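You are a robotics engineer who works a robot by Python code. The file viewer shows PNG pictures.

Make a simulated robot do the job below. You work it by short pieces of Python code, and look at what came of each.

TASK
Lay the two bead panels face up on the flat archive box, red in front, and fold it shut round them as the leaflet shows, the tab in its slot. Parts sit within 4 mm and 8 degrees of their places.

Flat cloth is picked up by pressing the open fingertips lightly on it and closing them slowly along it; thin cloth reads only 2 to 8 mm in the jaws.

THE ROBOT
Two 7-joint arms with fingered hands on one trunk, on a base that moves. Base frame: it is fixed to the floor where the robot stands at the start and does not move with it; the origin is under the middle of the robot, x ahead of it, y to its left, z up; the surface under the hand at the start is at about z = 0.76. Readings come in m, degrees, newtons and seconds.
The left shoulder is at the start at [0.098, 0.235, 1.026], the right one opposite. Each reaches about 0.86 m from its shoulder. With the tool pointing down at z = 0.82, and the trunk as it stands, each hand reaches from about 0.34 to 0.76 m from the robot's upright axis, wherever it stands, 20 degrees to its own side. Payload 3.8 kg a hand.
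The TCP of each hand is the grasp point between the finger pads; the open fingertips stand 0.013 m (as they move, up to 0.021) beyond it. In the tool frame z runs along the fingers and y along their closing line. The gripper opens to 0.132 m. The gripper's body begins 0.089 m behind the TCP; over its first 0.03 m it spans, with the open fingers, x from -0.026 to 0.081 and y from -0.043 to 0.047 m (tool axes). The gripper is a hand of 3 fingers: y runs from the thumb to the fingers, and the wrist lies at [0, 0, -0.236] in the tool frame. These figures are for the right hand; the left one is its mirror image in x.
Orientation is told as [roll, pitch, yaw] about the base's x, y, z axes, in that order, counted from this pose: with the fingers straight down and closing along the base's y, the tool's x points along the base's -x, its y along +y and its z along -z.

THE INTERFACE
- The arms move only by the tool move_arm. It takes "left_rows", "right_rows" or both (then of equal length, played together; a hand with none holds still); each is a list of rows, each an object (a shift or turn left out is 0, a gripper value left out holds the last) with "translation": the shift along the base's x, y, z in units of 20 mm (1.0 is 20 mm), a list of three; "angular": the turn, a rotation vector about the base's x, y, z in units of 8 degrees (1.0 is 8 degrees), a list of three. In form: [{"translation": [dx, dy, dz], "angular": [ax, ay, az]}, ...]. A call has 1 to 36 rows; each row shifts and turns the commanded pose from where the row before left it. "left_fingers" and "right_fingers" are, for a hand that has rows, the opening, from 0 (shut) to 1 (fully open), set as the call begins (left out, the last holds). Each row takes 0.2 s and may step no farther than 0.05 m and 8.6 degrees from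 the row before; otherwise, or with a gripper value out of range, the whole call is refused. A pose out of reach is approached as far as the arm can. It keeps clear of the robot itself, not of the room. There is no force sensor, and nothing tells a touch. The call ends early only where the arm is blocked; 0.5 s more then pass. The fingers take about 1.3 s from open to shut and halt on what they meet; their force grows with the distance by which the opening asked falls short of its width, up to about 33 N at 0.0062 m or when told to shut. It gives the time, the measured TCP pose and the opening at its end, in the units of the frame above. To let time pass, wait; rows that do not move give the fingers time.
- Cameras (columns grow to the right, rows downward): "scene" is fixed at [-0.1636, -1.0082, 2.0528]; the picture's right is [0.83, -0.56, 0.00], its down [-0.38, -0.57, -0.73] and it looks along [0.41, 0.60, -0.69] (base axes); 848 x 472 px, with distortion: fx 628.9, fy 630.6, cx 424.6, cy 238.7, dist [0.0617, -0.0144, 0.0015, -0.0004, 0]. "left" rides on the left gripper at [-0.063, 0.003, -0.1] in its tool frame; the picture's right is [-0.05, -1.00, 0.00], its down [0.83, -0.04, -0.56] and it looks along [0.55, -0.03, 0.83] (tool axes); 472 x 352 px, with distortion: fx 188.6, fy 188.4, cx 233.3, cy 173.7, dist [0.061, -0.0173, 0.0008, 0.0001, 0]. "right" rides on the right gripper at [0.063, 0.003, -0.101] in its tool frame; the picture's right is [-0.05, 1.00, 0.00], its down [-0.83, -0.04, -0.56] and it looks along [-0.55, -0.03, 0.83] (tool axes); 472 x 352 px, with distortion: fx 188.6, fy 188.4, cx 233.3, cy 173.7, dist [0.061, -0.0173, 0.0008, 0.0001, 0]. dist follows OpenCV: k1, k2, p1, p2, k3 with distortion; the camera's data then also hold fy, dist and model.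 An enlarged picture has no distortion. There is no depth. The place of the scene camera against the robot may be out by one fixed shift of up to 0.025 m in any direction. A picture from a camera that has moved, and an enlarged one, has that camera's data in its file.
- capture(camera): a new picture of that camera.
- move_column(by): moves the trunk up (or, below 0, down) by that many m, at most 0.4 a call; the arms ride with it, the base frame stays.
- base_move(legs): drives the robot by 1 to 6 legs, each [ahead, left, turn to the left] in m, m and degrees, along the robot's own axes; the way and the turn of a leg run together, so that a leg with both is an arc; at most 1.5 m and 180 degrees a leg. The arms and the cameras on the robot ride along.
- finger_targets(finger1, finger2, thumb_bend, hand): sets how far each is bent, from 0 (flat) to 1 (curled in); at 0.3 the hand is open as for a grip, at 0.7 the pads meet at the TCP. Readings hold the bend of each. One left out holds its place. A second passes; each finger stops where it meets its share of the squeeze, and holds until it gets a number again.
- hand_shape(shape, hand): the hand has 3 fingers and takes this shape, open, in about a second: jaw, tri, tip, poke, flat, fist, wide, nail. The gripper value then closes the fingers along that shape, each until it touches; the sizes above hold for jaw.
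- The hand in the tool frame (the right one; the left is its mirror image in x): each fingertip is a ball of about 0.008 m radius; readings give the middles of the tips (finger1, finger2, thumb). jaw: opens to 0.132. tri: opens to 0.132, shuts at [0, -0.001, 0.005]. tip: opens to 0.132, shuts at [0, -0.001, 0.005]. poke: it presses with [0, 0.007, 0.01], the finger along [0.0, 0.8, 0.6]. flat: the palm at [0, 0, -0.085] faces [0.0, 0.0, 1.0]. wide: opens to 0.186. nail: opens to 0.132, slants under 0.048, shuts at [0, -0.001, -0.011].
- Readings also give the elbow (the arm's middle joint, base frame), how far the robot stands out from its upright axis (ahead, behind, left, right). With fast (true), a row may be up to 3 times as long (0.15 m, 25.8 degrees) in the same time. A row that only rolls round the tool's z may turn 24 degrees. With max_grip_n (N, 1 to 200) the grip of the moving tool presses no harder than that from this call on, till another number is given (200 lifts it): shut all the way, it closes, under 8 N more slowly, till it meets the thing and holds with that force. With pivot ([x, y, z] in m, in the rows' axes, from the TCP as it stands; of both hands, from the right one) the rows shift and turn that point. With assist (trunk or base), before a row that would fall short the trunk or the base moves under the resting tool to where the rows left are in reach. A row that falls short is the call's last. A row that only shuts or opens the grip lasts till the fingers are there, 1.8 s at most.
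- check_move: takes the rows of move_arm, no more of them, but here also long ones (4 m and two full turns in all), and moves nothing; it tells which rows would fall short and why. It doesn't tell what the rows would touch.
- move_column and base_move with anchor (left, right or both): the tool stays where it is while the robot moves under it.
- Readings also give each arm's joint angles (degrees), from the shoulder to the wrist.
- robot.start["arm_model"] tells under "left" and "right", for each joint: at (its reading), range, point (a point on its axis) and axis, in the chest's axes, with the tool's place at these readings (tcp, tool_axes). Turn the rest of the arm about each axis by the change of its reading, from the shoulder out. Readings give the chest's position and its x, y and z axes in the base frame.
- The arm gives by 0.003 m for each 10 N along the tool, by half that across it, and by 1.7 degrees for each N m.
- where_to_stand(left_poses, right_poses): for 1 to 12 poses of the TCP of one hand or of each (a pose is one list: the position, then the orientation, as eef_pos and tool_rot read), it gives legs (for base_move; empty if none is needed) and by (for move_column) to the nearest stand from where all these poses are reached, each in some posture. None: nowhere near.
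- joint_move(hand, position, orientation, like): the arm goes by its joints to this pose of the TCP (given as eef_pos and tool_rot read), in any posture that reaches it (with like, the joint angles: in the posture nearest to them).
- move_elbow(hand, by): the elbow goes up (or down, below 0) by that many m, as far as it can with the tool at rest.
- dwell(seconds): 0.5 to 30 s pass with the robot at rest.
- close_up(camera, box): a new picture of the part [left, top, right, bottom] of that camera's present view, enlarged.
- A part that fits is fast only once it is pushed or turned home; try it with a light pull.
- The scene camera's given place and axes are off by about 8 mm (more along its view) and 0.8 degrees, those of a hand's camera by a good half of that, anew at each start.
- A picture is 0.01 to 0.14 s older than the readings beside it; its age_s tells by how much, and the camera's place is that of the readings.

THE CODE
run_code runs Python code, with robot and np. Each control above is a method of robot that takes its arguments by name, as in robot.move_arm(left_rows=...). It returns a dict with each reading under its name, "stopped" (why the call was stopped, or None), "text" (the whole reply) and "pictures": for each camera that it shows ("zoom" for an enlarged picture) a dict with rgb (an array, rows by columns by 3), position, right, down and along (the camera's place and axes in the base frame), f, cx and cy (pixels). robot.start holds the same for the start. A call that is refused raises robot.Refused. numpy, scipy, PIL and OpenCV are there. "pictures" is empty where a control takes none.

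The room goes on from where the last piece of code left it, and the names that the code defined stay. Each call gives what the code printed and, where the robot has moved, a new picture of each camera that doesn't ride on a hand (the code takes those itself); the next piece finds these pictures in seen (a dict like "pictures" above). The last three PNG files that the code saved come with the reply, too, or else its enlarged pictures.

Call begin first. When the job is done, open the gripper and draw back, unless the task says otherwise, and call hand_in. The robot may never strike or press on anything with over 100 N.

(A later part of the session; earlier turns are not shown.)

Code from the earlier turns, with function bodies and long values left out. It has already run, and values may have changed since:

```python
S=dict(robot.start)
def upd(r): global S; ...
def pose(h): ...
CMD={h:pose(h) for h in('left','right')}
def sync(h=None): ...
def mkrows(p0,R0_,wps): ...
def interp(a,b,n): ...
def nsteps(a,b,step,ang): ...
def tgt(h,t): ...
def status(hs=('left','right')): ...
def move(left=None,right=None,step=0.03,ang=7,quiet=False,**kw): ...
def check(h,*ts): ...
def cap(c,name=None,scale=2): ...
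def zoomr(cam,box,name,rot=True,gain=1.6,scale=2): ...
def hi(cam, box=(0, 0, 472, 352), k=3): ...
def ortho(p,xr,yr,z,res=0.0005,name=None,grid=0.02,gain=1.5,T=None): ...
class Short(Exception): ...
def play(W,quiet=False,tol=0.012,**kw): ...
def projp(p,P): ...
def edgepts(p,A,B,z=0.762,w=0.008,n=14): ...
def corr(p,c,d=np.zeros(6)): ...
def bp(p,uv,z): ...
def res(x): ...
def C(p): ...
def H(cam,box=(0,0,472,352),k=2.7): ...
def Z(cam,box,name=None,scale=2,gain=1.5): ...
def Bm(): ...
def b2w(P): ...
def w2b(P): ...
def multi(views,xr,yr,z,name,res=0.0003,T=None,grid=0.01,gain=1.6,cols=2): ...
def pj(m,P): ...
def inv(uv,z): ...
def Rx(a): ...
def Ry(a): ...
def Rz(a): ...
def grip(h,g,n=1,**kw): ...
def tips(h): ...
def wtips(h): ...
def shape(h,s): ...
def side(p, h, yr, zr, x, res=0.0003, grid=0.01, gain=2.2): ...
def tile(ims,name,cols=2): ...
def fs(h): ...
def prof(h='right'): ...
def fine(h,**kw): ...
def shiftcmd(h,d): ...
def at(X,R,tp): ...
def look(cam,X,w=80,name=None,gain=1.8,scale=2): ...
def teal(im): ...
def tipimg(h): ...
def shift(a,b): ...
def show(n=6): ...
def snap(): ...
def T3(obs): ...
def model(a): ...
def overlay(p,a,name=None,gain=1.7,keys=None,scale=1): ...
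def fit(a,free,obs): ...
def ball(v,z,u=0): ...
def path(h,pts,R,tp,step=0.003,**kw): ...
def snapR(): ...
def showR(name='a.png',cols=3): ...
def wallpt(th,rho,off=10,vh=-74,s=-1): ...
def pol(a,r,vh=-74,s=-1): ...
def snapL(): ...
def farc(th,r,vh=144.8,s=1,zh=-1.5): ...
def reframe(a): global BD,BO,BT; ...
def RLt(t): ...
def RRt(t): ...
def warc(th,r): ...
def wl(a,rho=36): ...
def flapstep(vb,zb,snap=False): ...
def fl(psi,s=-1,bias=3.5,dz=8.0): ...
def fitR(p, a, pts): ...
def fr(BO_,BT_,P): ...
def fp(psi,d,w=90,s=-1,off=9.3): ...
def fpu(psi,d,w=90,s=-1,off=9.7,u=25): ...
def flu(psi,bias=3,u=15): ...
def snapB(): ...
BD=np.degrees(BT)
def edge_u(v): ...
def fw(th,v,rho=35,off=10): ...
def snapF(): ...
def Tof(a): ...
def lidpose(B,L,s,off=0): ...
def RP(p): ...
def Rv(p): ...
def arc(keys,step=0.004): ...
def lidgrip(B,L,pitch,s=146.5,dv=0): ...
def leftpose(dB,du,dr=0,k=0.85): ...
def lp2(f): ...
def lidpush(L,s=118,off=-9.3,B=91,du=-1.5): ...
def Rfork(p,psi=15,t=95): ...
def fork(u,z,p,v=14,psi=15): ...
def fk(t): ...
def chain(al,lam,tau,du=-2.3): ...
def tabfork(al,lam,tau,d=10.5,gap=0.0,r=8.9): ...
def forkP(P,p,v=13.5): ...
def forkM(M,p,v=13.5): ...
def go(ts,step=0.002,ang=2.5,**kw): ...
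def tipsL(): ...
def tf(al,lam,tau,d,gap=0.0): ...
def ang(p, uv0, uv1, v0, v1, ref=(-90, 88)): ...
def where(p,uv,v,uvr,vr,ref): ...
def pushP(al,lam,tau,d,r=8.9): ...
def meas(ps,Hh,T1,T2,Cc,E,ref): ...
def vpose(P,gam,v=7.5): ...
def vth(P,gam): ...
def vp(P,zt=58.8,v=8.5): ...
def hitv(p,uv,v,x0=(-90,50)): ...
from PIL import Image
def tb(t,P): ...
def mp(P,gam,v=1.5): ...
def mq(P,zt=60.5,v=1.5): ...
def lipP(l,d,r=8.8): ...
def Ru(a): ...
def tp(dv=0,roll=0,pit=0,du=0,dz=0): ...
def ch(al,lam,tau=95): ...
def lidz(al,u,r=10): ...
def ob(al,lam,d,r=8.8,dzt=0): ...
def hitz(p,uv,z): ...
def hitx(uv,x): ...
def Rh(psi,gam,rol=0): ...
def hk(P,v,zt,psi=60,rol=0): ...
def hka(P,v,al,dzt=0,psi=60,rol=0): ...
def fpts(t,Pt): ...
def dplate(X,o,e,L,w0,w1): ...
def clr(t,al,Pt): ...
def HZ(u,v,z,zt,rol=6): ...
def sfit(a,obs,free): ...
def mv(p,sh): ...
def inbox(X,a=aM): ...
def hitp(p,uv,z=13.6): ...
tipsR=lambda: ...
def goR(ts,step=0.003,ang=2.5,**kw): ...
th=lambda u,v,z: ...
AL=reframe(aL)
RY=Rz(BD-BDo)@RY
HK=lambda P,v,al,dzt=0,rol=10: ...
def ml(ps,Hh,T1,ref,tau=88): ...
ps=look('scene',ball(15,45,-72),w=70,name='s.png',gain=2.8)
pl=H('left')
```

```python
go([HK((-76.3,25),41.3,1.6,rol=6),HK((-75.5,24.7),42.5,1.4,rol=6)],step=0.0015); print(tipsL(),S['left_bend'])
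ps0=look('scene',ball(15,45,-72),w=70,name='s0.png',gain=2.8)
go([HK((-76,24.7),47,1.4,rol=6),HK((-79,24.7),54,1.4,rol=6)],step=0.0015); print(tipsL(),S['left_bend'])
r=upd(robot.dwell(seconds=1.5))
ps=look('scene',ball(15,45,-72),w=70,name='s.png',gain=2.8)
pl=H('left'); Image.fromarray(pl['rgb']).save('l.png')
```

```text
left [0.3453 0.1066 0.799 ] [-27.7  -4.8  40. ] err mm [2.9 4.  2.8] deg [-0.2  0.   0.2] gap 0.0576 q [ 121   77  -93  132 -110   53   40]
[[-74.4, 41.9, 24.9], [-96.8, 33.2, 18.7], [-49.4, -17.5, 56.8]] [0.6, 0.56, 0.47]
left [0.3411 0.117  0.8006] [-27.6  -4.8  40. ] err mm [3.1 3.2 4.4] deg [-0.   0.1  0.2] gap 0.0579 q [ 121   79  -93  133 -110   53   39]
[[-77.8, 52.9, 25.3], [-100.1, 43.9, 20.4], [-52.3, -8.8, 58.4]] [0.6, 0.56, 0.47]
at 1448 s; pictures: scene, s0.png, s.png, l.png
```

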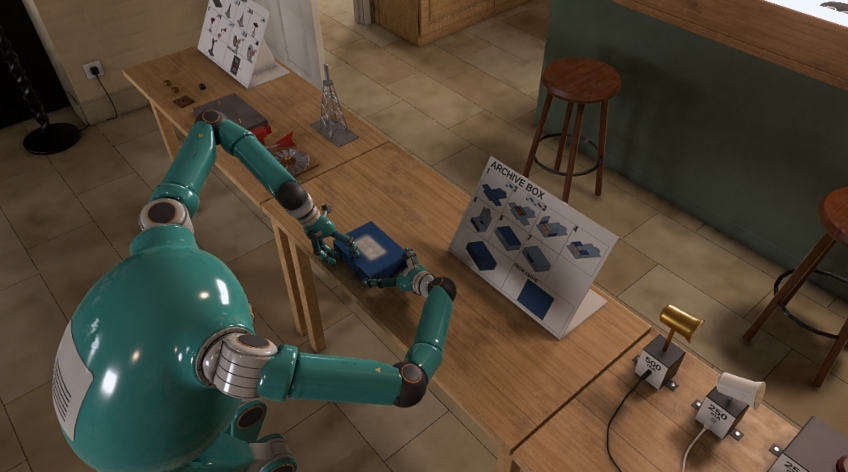

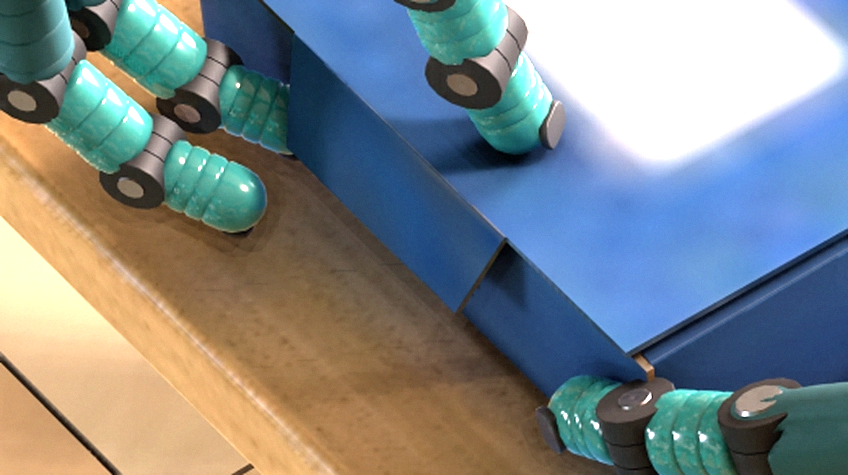

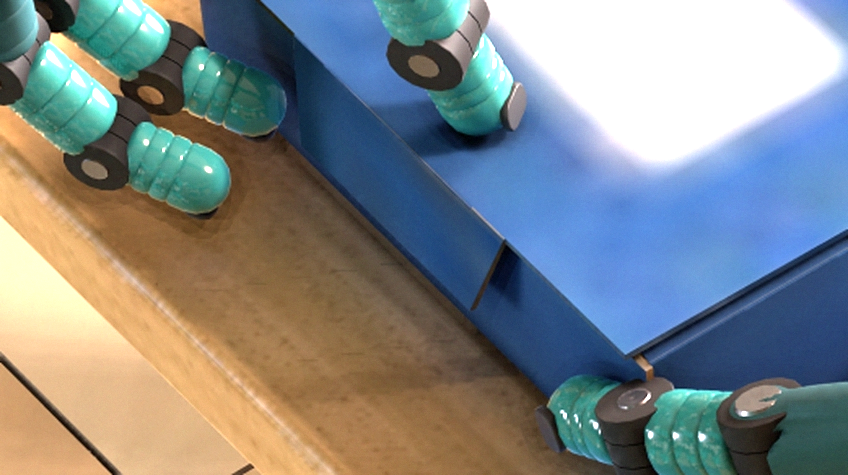

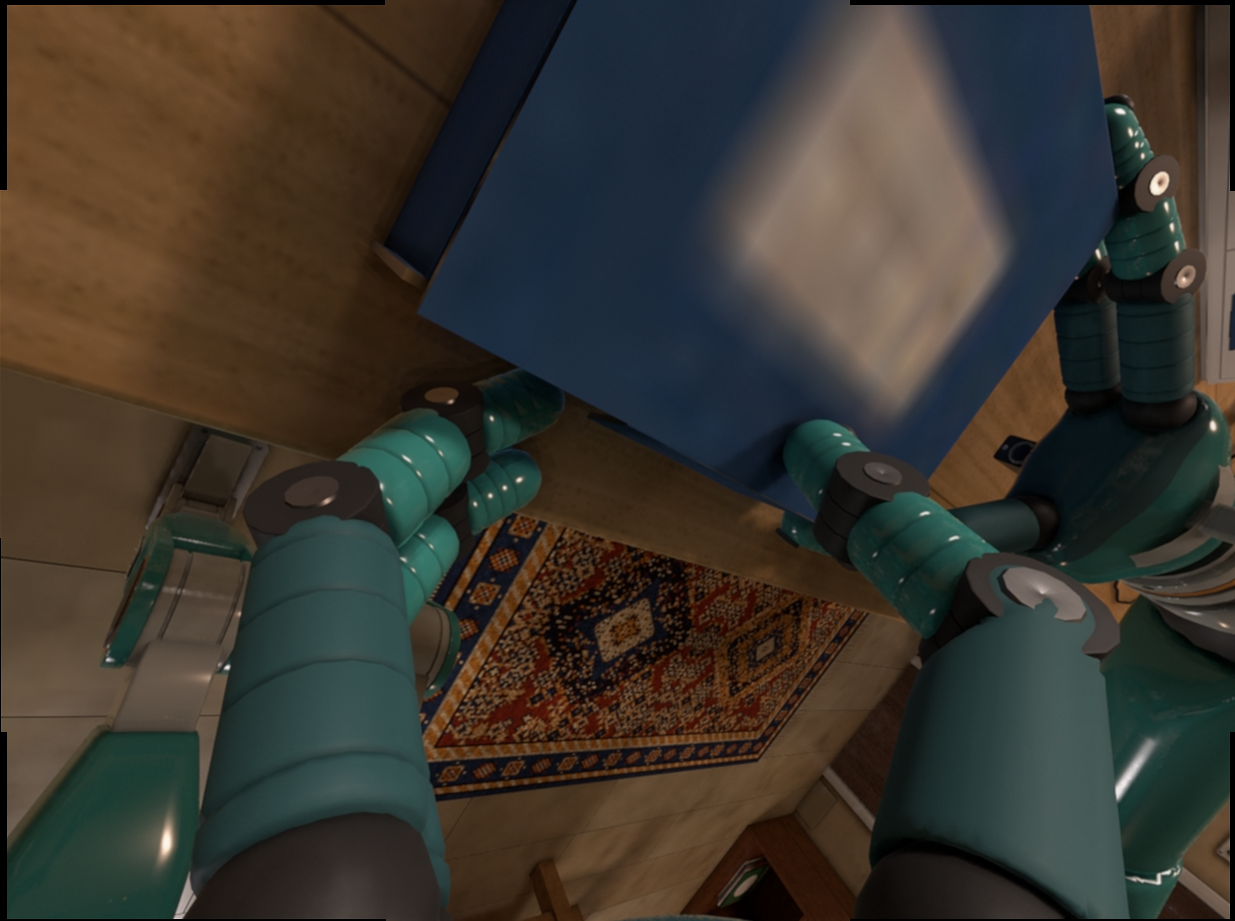

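```python
ml(ps0,(505,240),(458,313),(650,370)); ml(ps,(505,240),(473,309),(650,370))
t=CMD['left']; go([(t[0]+Rz(BD)@np.array([-0.004,0.002,0.004]),t[1]),(t[0]+Rz(BD)@np.array([-0.016,0.004,0.014]),t[1])],step=0.002); print(tipsL())
r=upd(robot.dwell(seconds=3))
ps=look('scene',ball(15,45,-72),w=70,name='s.png',gain=2.8)
pr=H('right'); Image.fromarray(pr['rgb']).save('r.png')
```

```text
H [-70.4  48.3] alpha 1.0 lipdir 69.4 len 26.2 lam 70.4 T [-79.5  24. ] E [-66.6  18.6]
H [-70.4  48.3] alpha 1.0 lipdir 78.5 len 26.4 lam 79.5 T [-75.6  22.8] E [-62.   19.6]
left [0.3242 0.1199 0.8146] [-27.6  -4.8  40. ] err mm [2.5 3.4 4.4] deg [-0.   0.1  0.2] gap 0.0579 q [ 122   81  -92  137 -109   55   40]
[[-94.4, 57.1, 39.3], [-116.7, 48.2, 34.4], [-69.3, -2.9, 72.4]]
at 1454 s; pictures: scene, s.png, r.png
```

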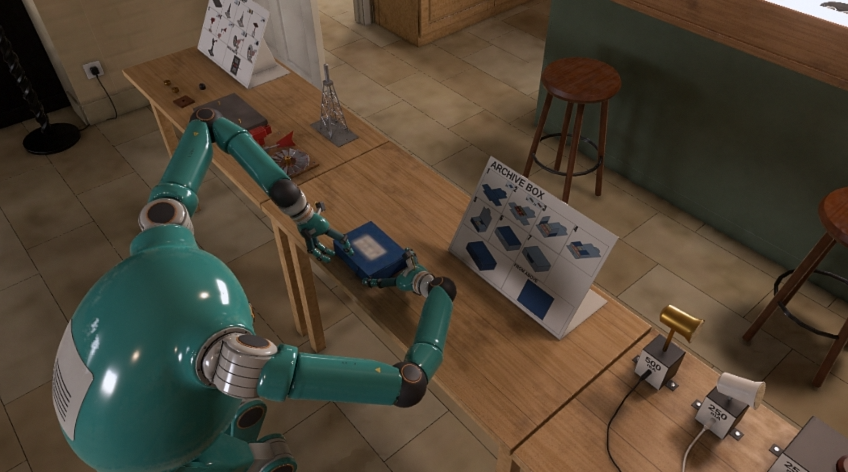

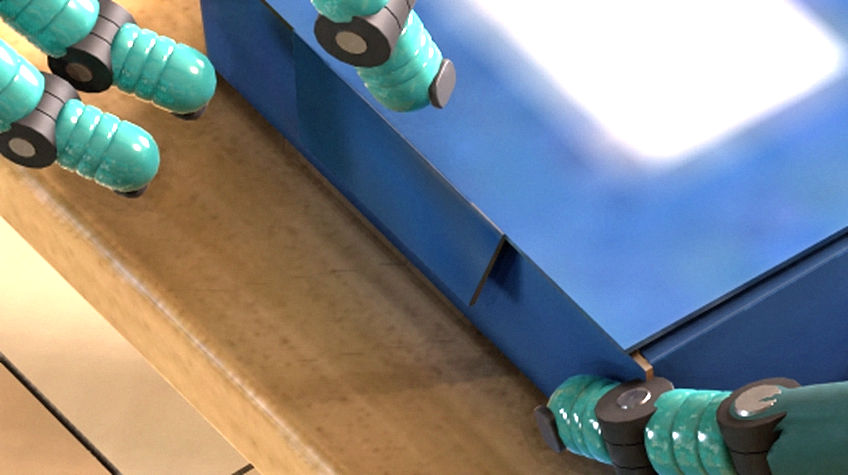

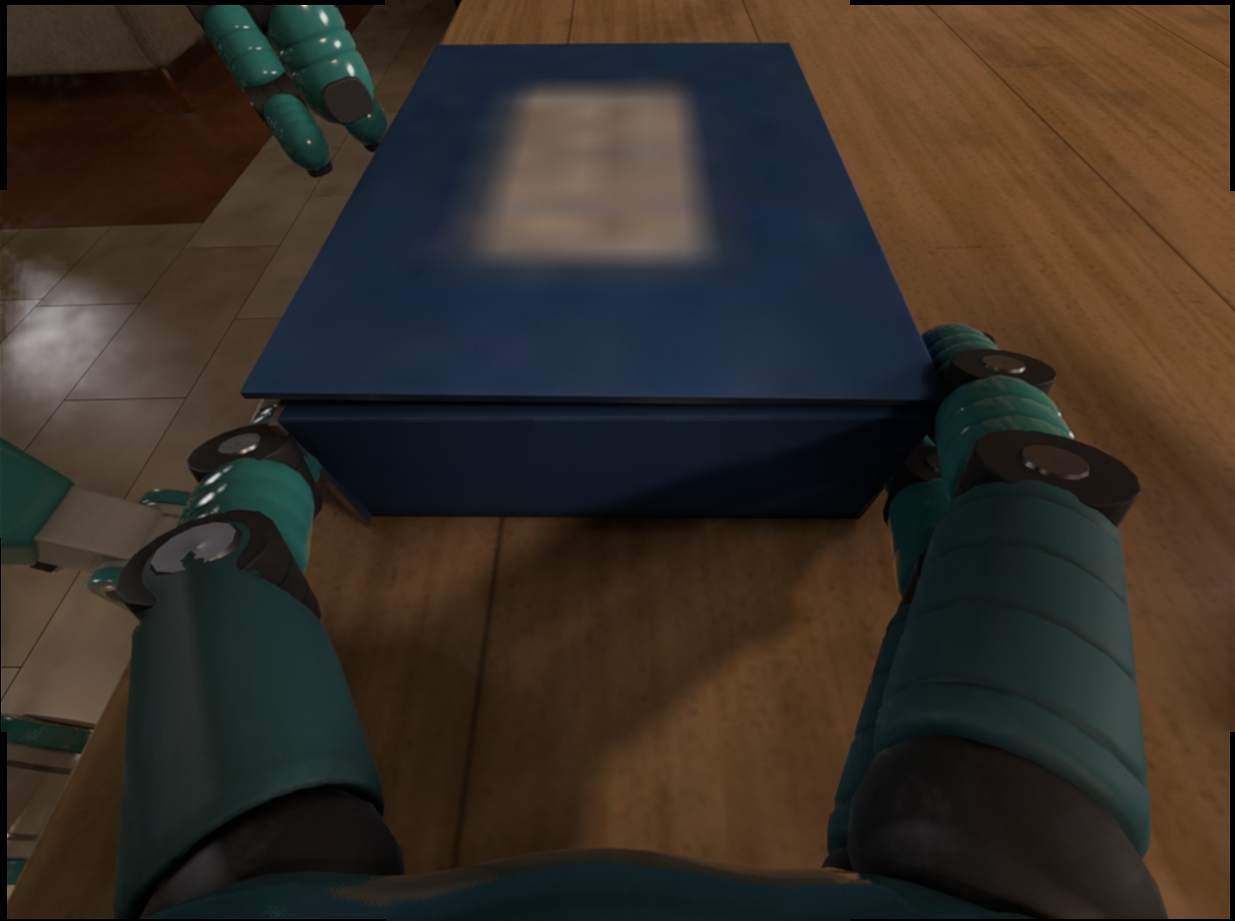

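```python
t=CMD['left']; offF=np.array([2.0,4.0,3.8]); offT=np.array([1.8,4.2,4.2])
tO=mq((-96,45),72,v=0)
go([(t[0]+[0,0,0.012],t[1]),(tO[0]+[0,0,0.008],tO[1])],step=0.006,ang=3.5); print(tipsL())
r=upd(robot.finger_targets(finger2=0.6,hand='left')); r=upd(robot.dwell(seconds=1)); print(tipsL())
go([mq((-92,34),64,v=0),mq((-87,32),58.5,v=0)],step=0.002); print(tipsL())
ps0=look('scene',ball(15,45,-72),w=70,name='s0.png',gain=2.8)
go([mq((-80,31),58,v=0),mq((-77,30.5),58,v=0)],step=0.001); print(tipsL(),S['left_bend'])
ps=look('scene',ball(15,45,-72),w=70,name='s.png',gain=2.8)
pr=H('right'); Image.fromarray(pr['rgb']).save('r.png')
```

```text
left [0.3466 0.0886 0.8266] [-20.4   0.3  95.2] err mm [2.2 4.6 3.2] deg [-0.3 -0.1  0.5] gap 0.0579 q [ 129   60  -89  124 -102   80  100]
[[-95.7, 12.0, 52.7], [-101.4, -11.8, 50.7], [-28.4, 1.3, 78.8]]
[[-95.7, 11.8, 52.9], [-95.6, -11.9, 53.9], [-28.4, 0.8, 78.9]]
left [0.3556 0.0873 0.8064] [-20.2   0.1  94.8] err mm [2.1 2.5 4.1] deg [-0.1 -0.3  0.1] gap 0.0579 q [ 126   59  -90  123 -104   78   99]
[[-86.8, 10.2, 32.7], [-86.8, -13.5, 33.7], [-19.5, -1.0, 58.4]]
left [0.365  0.0892 0.8057] [-20.7  -0.1  94.9] err mm [1.7 3.6 4.6] deg [0.1 0.1 0.2] gap 0.0587 q [ 126   59  -90  121 -105   78   98]
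[[-76.7, 12.0, 30.6], [-78.1, -12.0, 30.9], [-10.1, 0.1, 58.1]] [0.59, 0.59, 0.47]
at 1466 s; pictures: scene, s0.png, s.png, r.png
```

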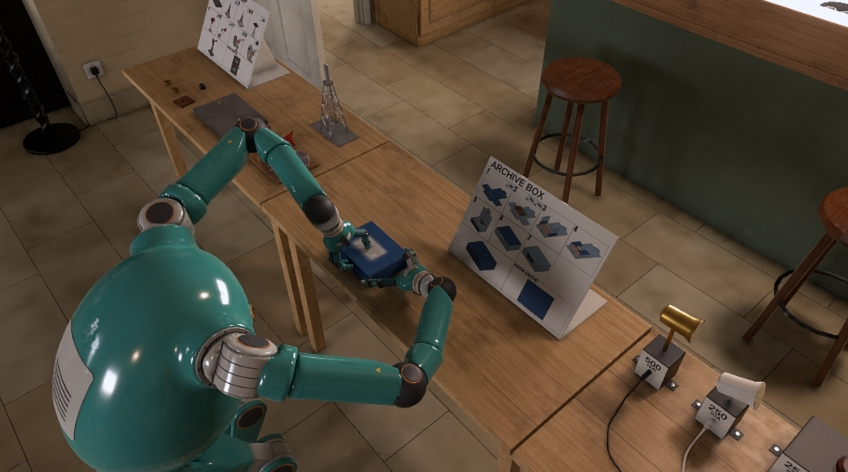

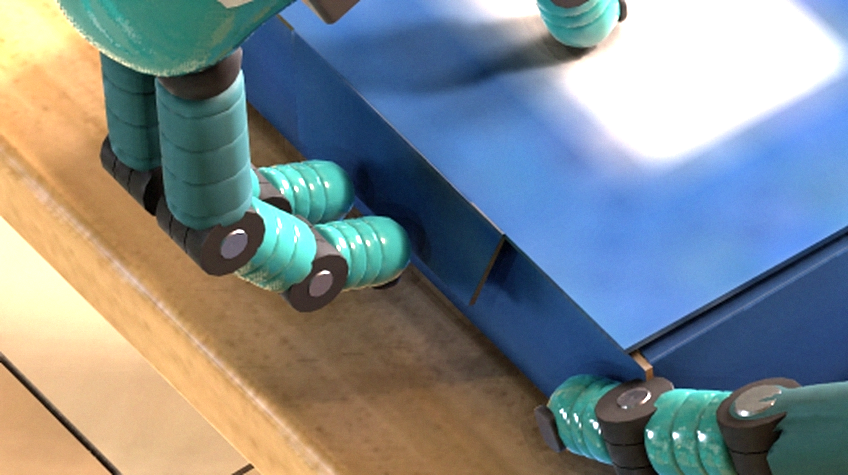

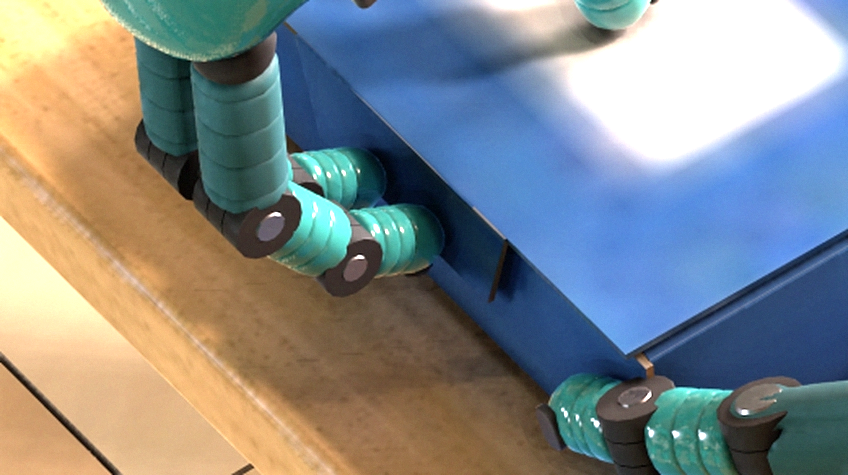

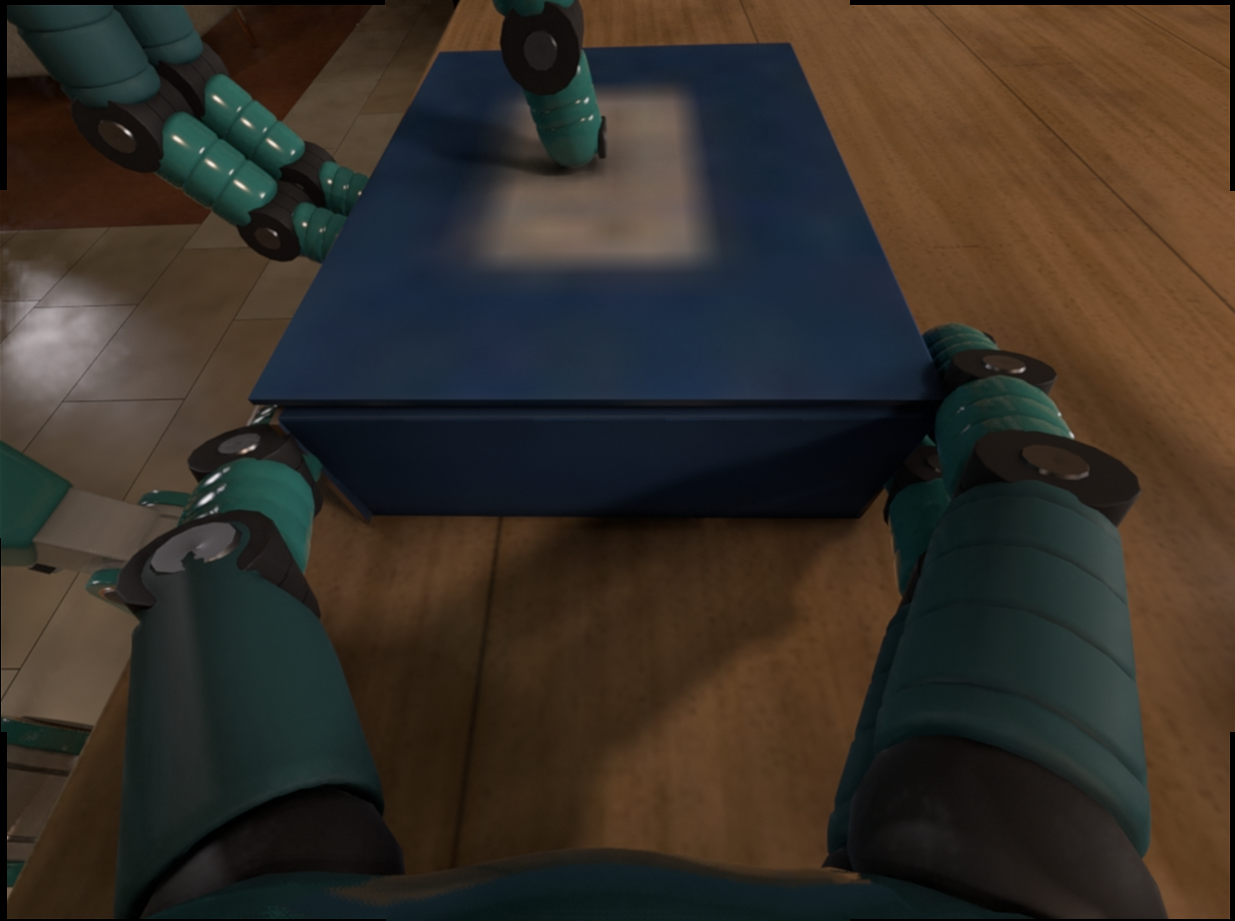

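```python
ml(ps,(506,241),(491,301),(650,369))
go([mq((-77,28.5),56,v=0)],step=0.0007); print(tipsL(),S['left_bend'])
r=upd(robot.dwell(seconds=6))
ps0=look('scene',ball(15,45,-72),w=70,name='s0.png',gain=2.8)
go([mq((-80,28.5),57.5,v=0),mq((-84,29),60,v=0),mq((-95,36),70,v=0)],step=0.0015); print(tipsL())
r=upd(robot.dwell(seconds=5))
ps=look('scene',ball(15,45,-72),w=70,name='s.png',gain=2.8)
pr=H('right'); Image.fromarray(pr['rgb']).save('r.png')
```

```text
H [-70.2  47.5] alpha 0.6 lipdir 88.6 len 26.1 lam 89.2 T [-70.8  21.5] E [-56.9  20.7]
left [0.3641 0.0896 0.8037] [-20.6  -0.1  94.9] err mm [0.8 4.  4.6] deg [0.1 0.2 0.2] gap 0.057 q [ 126   58  -90  121 -105   78   98]
[[-77.4, 12.6, 30.5], [-76.7, -12.0, 30.1], [-10.9, 0.6, 56.0]] [0.6, 0.6, 0.47]
left [0.3444 0.0884 0.8129] [-26.2   0.1  94.9] err mm [0.6 4.4 4.3] deg [-0.1  0.2  0.2] gap 0.0576 q [ 129   59  -92  129 -110   81  107]
[[-95.7, 12.9, 37.6], [-96.0, -12.1, 37.3], [-32.1, 1.0, 69.6]]
at 1482 s; pictures: scene, s0.png, s.png, r.png
```

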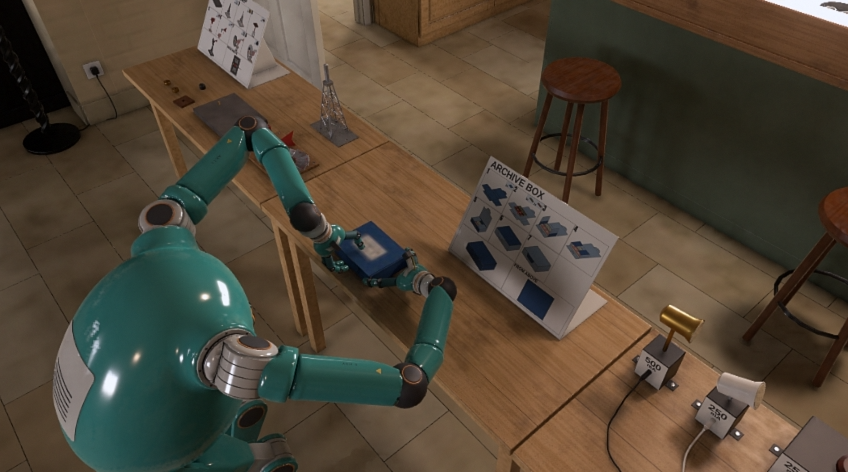

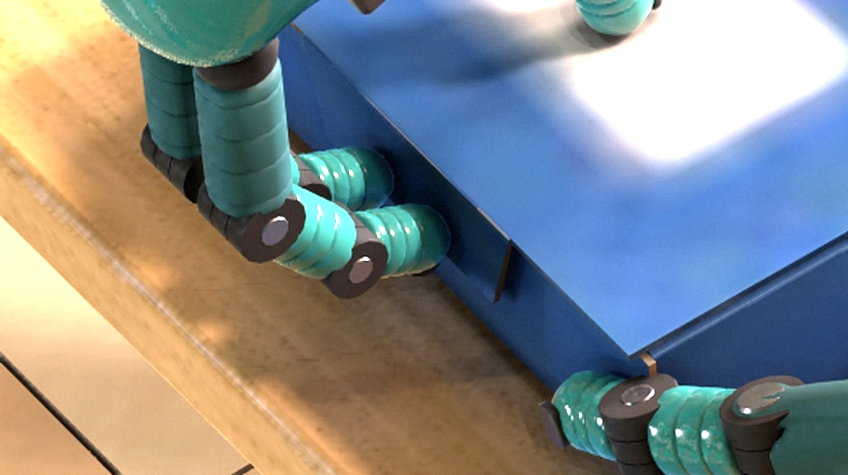

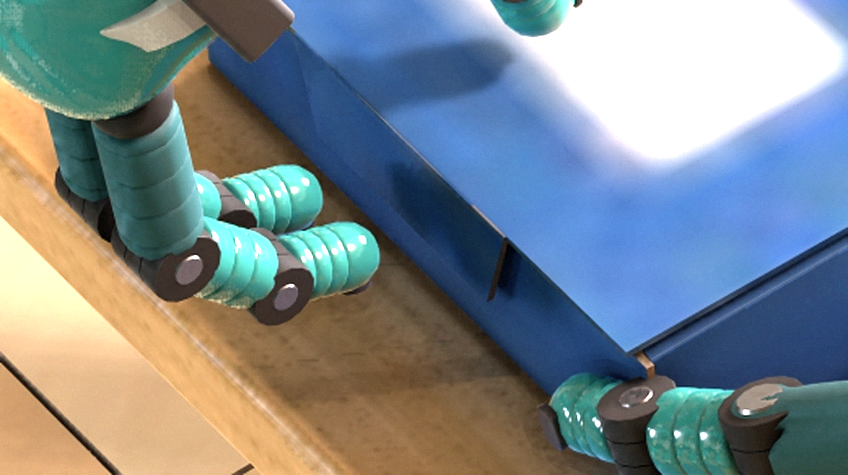

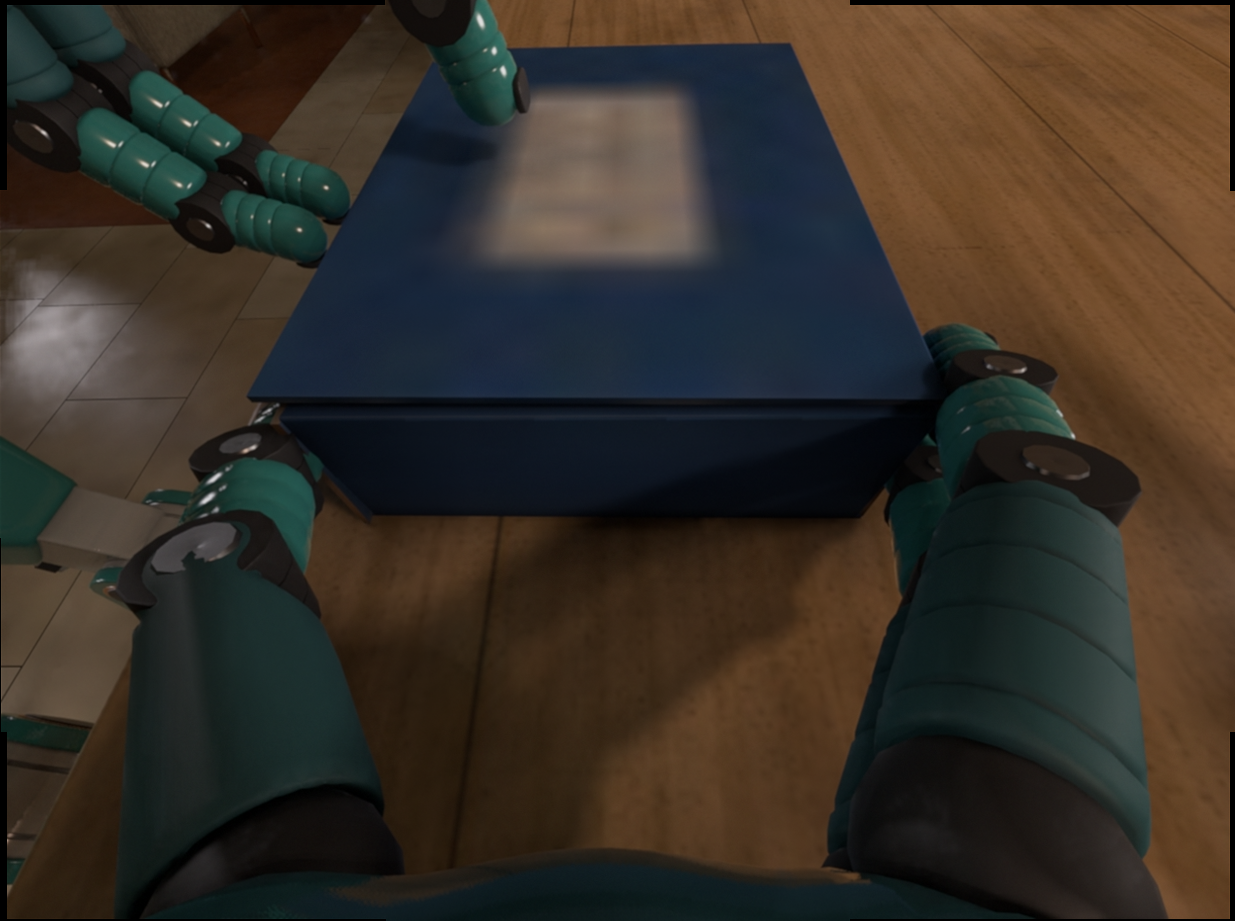

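```python
ml(ps,(506,239),(490,300),(650,368))
for g in (0.72,0.76,0.85):
    grip('right',g,4); print(g,tipsR())
r=upd(robot.dwell(seconds=3))
ps=look('scene',ball(15,45,-72),w=70,name='s.png',gain=2.8)
pr=H('right'); Image.fromarray(pr['rgb']).save('r.png')
```

```text
H [-70.2  47.8] alpha 0.8 lipdir 88.0 len 26.2 lam 88.8 T [-71.1  21.8] E [-57.1  20.8]
0.72 [[76.3, -66.7, 38.2], [74.2, -75.4, 16.1], [-77.4, -78.1, 27.3]]
0.76 [[79.7, -67.6, 38.6], [77.1, -74.6, 16.3], [-79.3, -78.4, 27.3]]
0.85 [[86.6, -71.9, 40.9], [86.8, -81.4, 18.2], [-87.6, -85.4, 29.0]]
at 1489 s; pictures: scene, s.png, r.png
```

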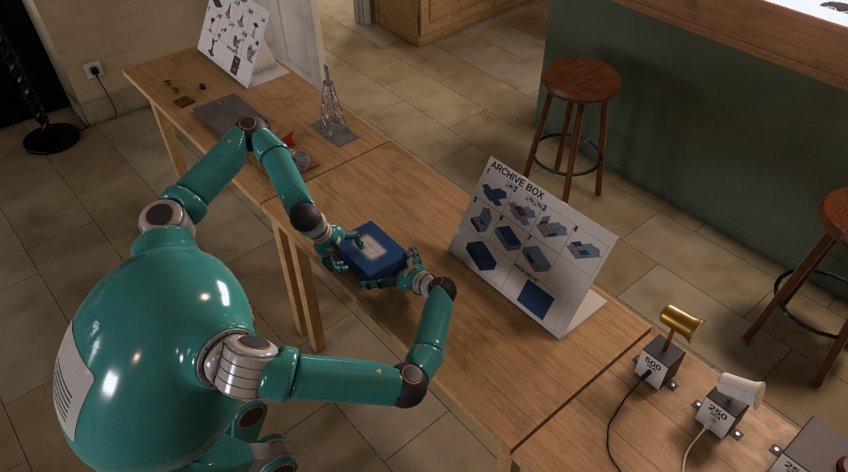

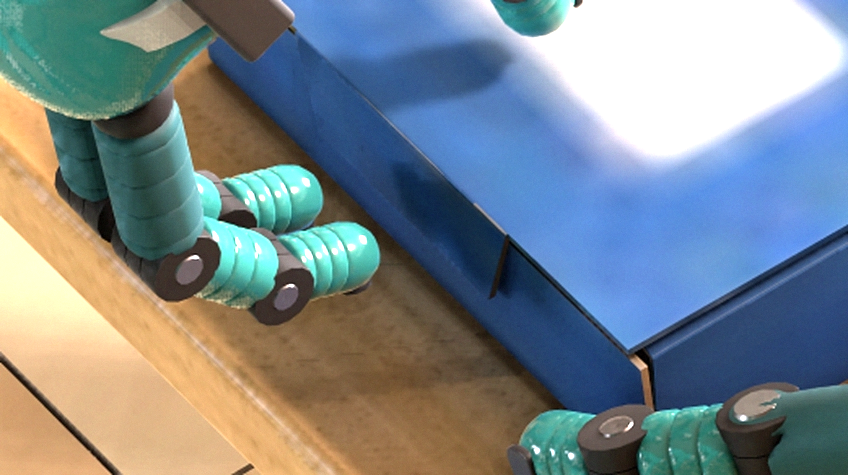

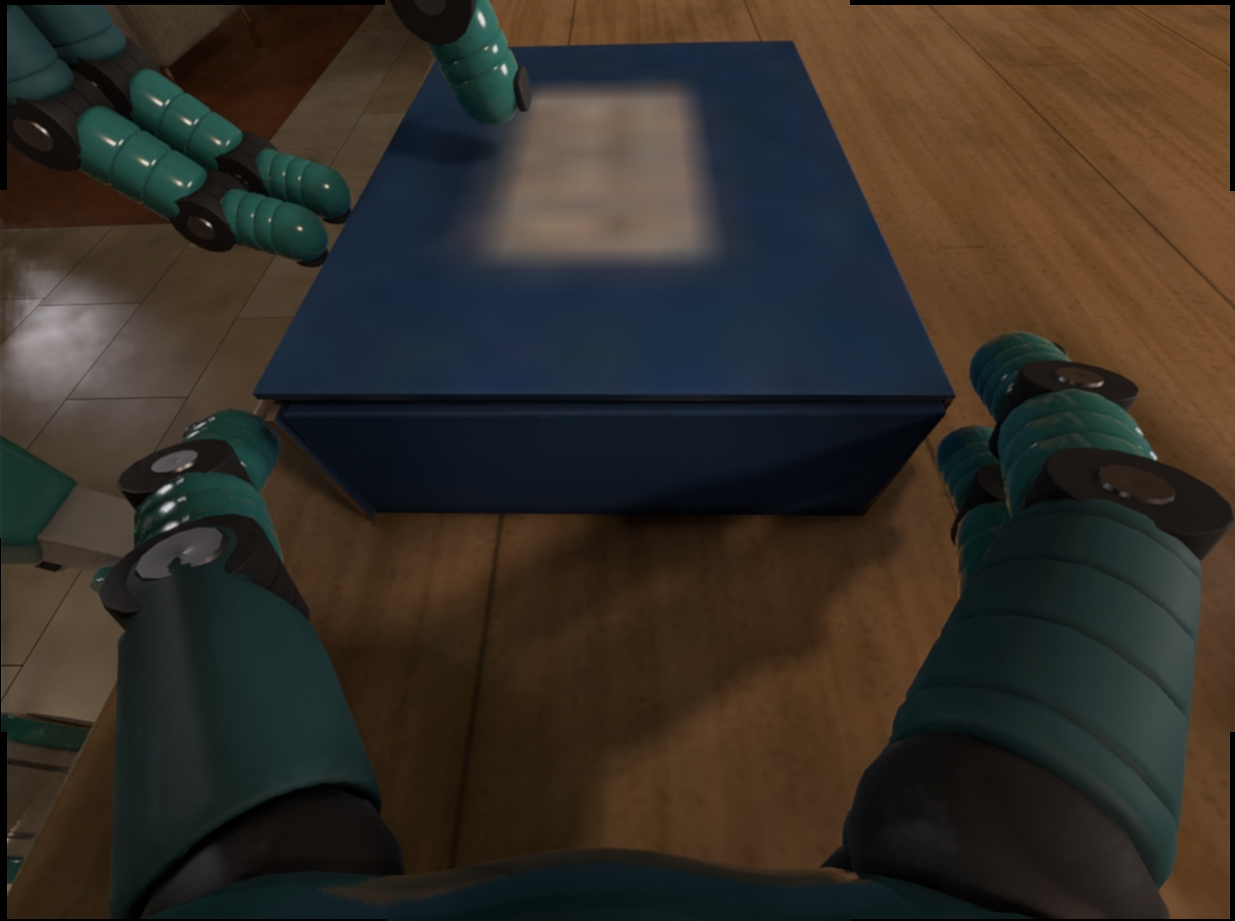

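```python
t=CMD['right']; goR([(t[0]+Rz(BD)@np.array([0,-0.06,0.005]),t[1]),(t[0]+Rz(BD)@np.array([-0.03,-0.10,0.06]),t[1])],step=0.008); print(tipsR())
t=CMD['left']; go([(t[0]+Rz(BD)@np.array([-0.01,0,0.05]),t[1]),(ball(125,110,-85),Ru(-30)@RY),(ball(135,55,-88),Ru(-48)@RY)],step=0.008,ang=4); print(tipsL(),tb(CMD['left'],np.array([-0.063,0.003,-0.1])))
ps0=look('scene',ball(0,35,-60),w=90,name='s0.png',gain=2.8)
r=upd(robot.dwell(seconds=30))
ps=look('scene',ball(0,35,-60),w=90,name='s.png',gain=2.8)
print('change',np.abs(ps['rgb'].astype(float)-ps0['rgb']).mean())
pl=H('left'); Image.fromarray(pl['rgb']).save('l.png')
pz=look('left',ball(24,28,-69),w=80,name='z.png',gain=4)
```

```text
right [ 0.4061 -0.0845  0.8448] [  1.1  67.9 -81.8] err mm [ 2.6 -1.  -2.9] deg [-0.  -0.4  0.2] gap 0.156 q [ 81  66 -48  88 142 -62  12]
[[57.9, -171.4, 97.1], [58.2, -180.9, 74.4], [-116.2, -185.3, 85.2]]
left [0.3242 0.2273 0.8198] [ 0.3 48.  95. ] err mm [2.5 5.7 4.6] deg [-0.   0.2  0.1] gap 0.0576 q [ 98 101 -83 113 -34  47  10]
[[-109.2, 145.2, 47.0], [-109.6, 128.4, 65.4], [-37.9, 137.7, 56.2]] [-91.     251.4697  75.0949]
change 0.8151539225422045
at 1530 s; pictures: scene, s.png, l.png, z.png
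```

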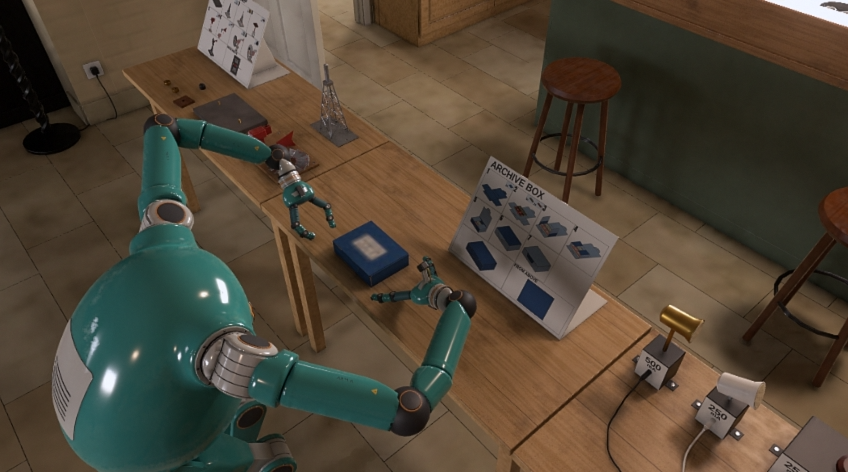

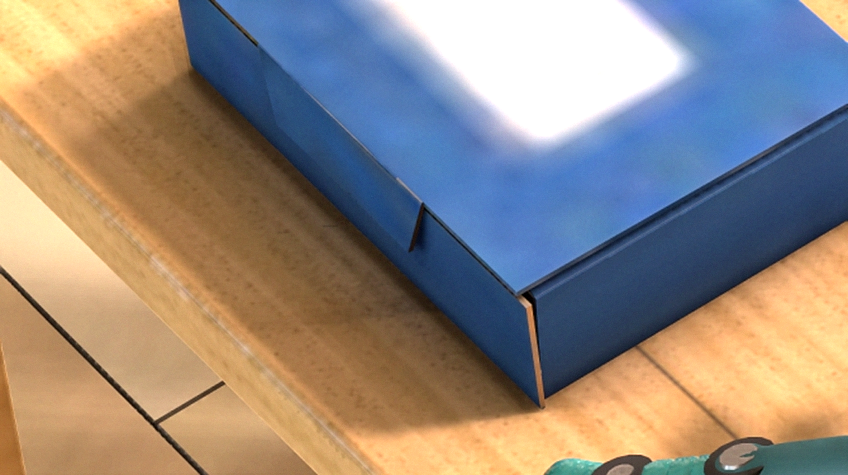

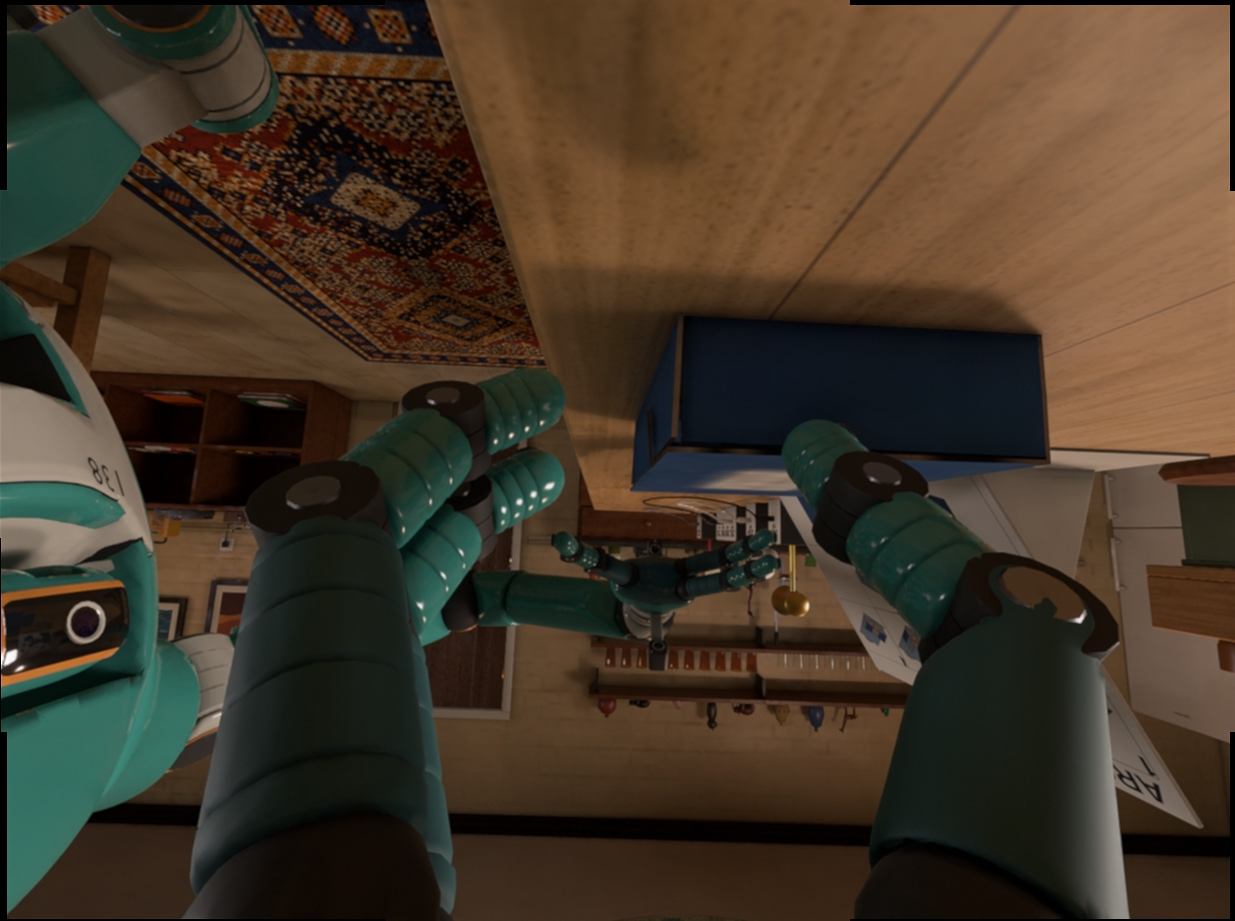

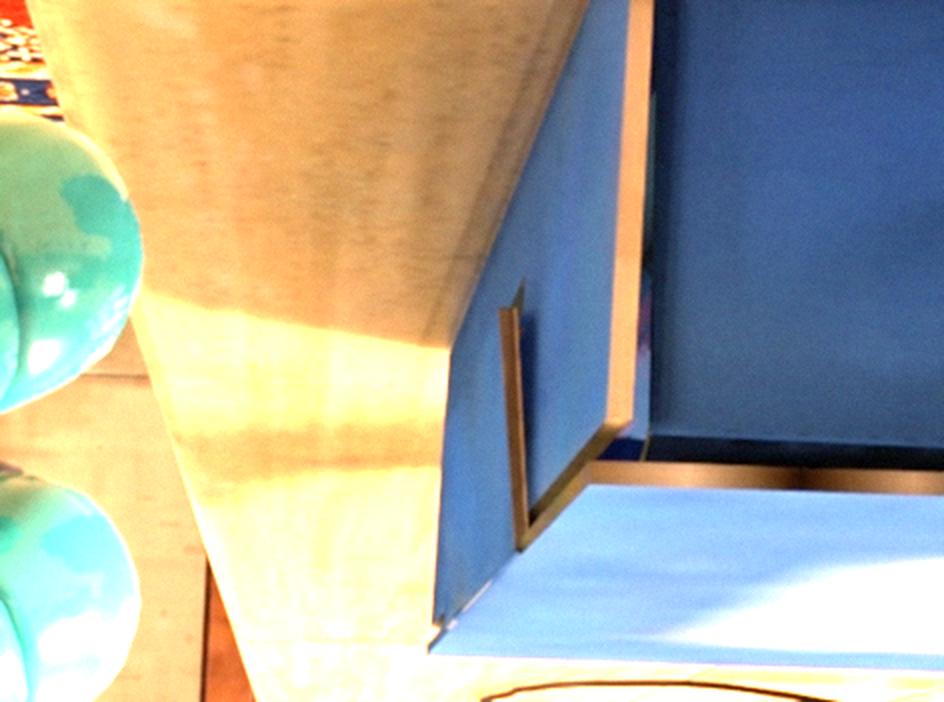

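```python
a0=dict(AL); a0.update(F=88,B=89,lid=90,lip=89,tab=88)
obsL=[(pl,k,i,uv) for k,i,uv in [('F',0,(682,316)),('Lw',1,(1039,335)),('B',3,(1048,460)),('F',3,(675,439))]]+[(pz,k,i,np.array(uv)/2) for k,i,uv in [('lid',3,(590,474)),('lid',2,(433,647)),('lip',0,(521,541)),('lip',3,(508,310)),('F',1,(450,348)),('F',3,(621,421)),('Lw',3,(650,437))]]
aF=fit(a0,['du','dv','yaw','F','B','lid','lip','Lw'],obsL)
t=CMD['left']; go([(t[0]+Rz(BD)@np.array([0.011,0,0]),t[1])],step=0.004); print(tb(CMD['left'],np.array([-0.063,0.003,-0.1])))
pz1=look('left',ball(20,24,-64),w=60,name='z.png',gain=6)
t=CMD['left']; go([(t[0]+Rz(BD)@np.array([-0.055,-0.01,0]),t[1])],step=0.008)
pz2=look('left',ball(10,22,-68),w=80,name='z2.png',gain=4)
ps=look('scene',ball(0,25,0),w=130,name='s.png',gain=2)
```

```text
{'du': -0.7, 'dv': 1.3, 'yaw': 0.2, 'Rw': 88.3, 'Rf': 96, 'Lw': 94.4, 'Lf': 91.1, 'F': 87.4, 'B': 91.0, 'lid': 88.5, 'lip': 87.7, 'tab': 88} res [ 1 -3 -1  2  2  3  0  0  1 -1 -4  2  0  3  0 -2  4  5  0  3 -2 -3]
left [0.3363 0.2273 0.8192] [ 0.3 47.9 95. ] err mm [3.6 4.8 4. ] deg [0.1 0.2 0.1] gap 0.0576 q [ 98 100 -82 110 -34  48  10]
[-80.     251.4697  75.0949]
left [0.2818 0.211  0.8196] [ 0.2 47.8 95.1] err mm [3.2 2.9 4.4] deg [0.2 0.2 0.3] gap 0.0576 q [ 96 106 -82 123 -36  42  13]
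at 1532 s; pictures: scene, z.png, z2.png, s.png
```

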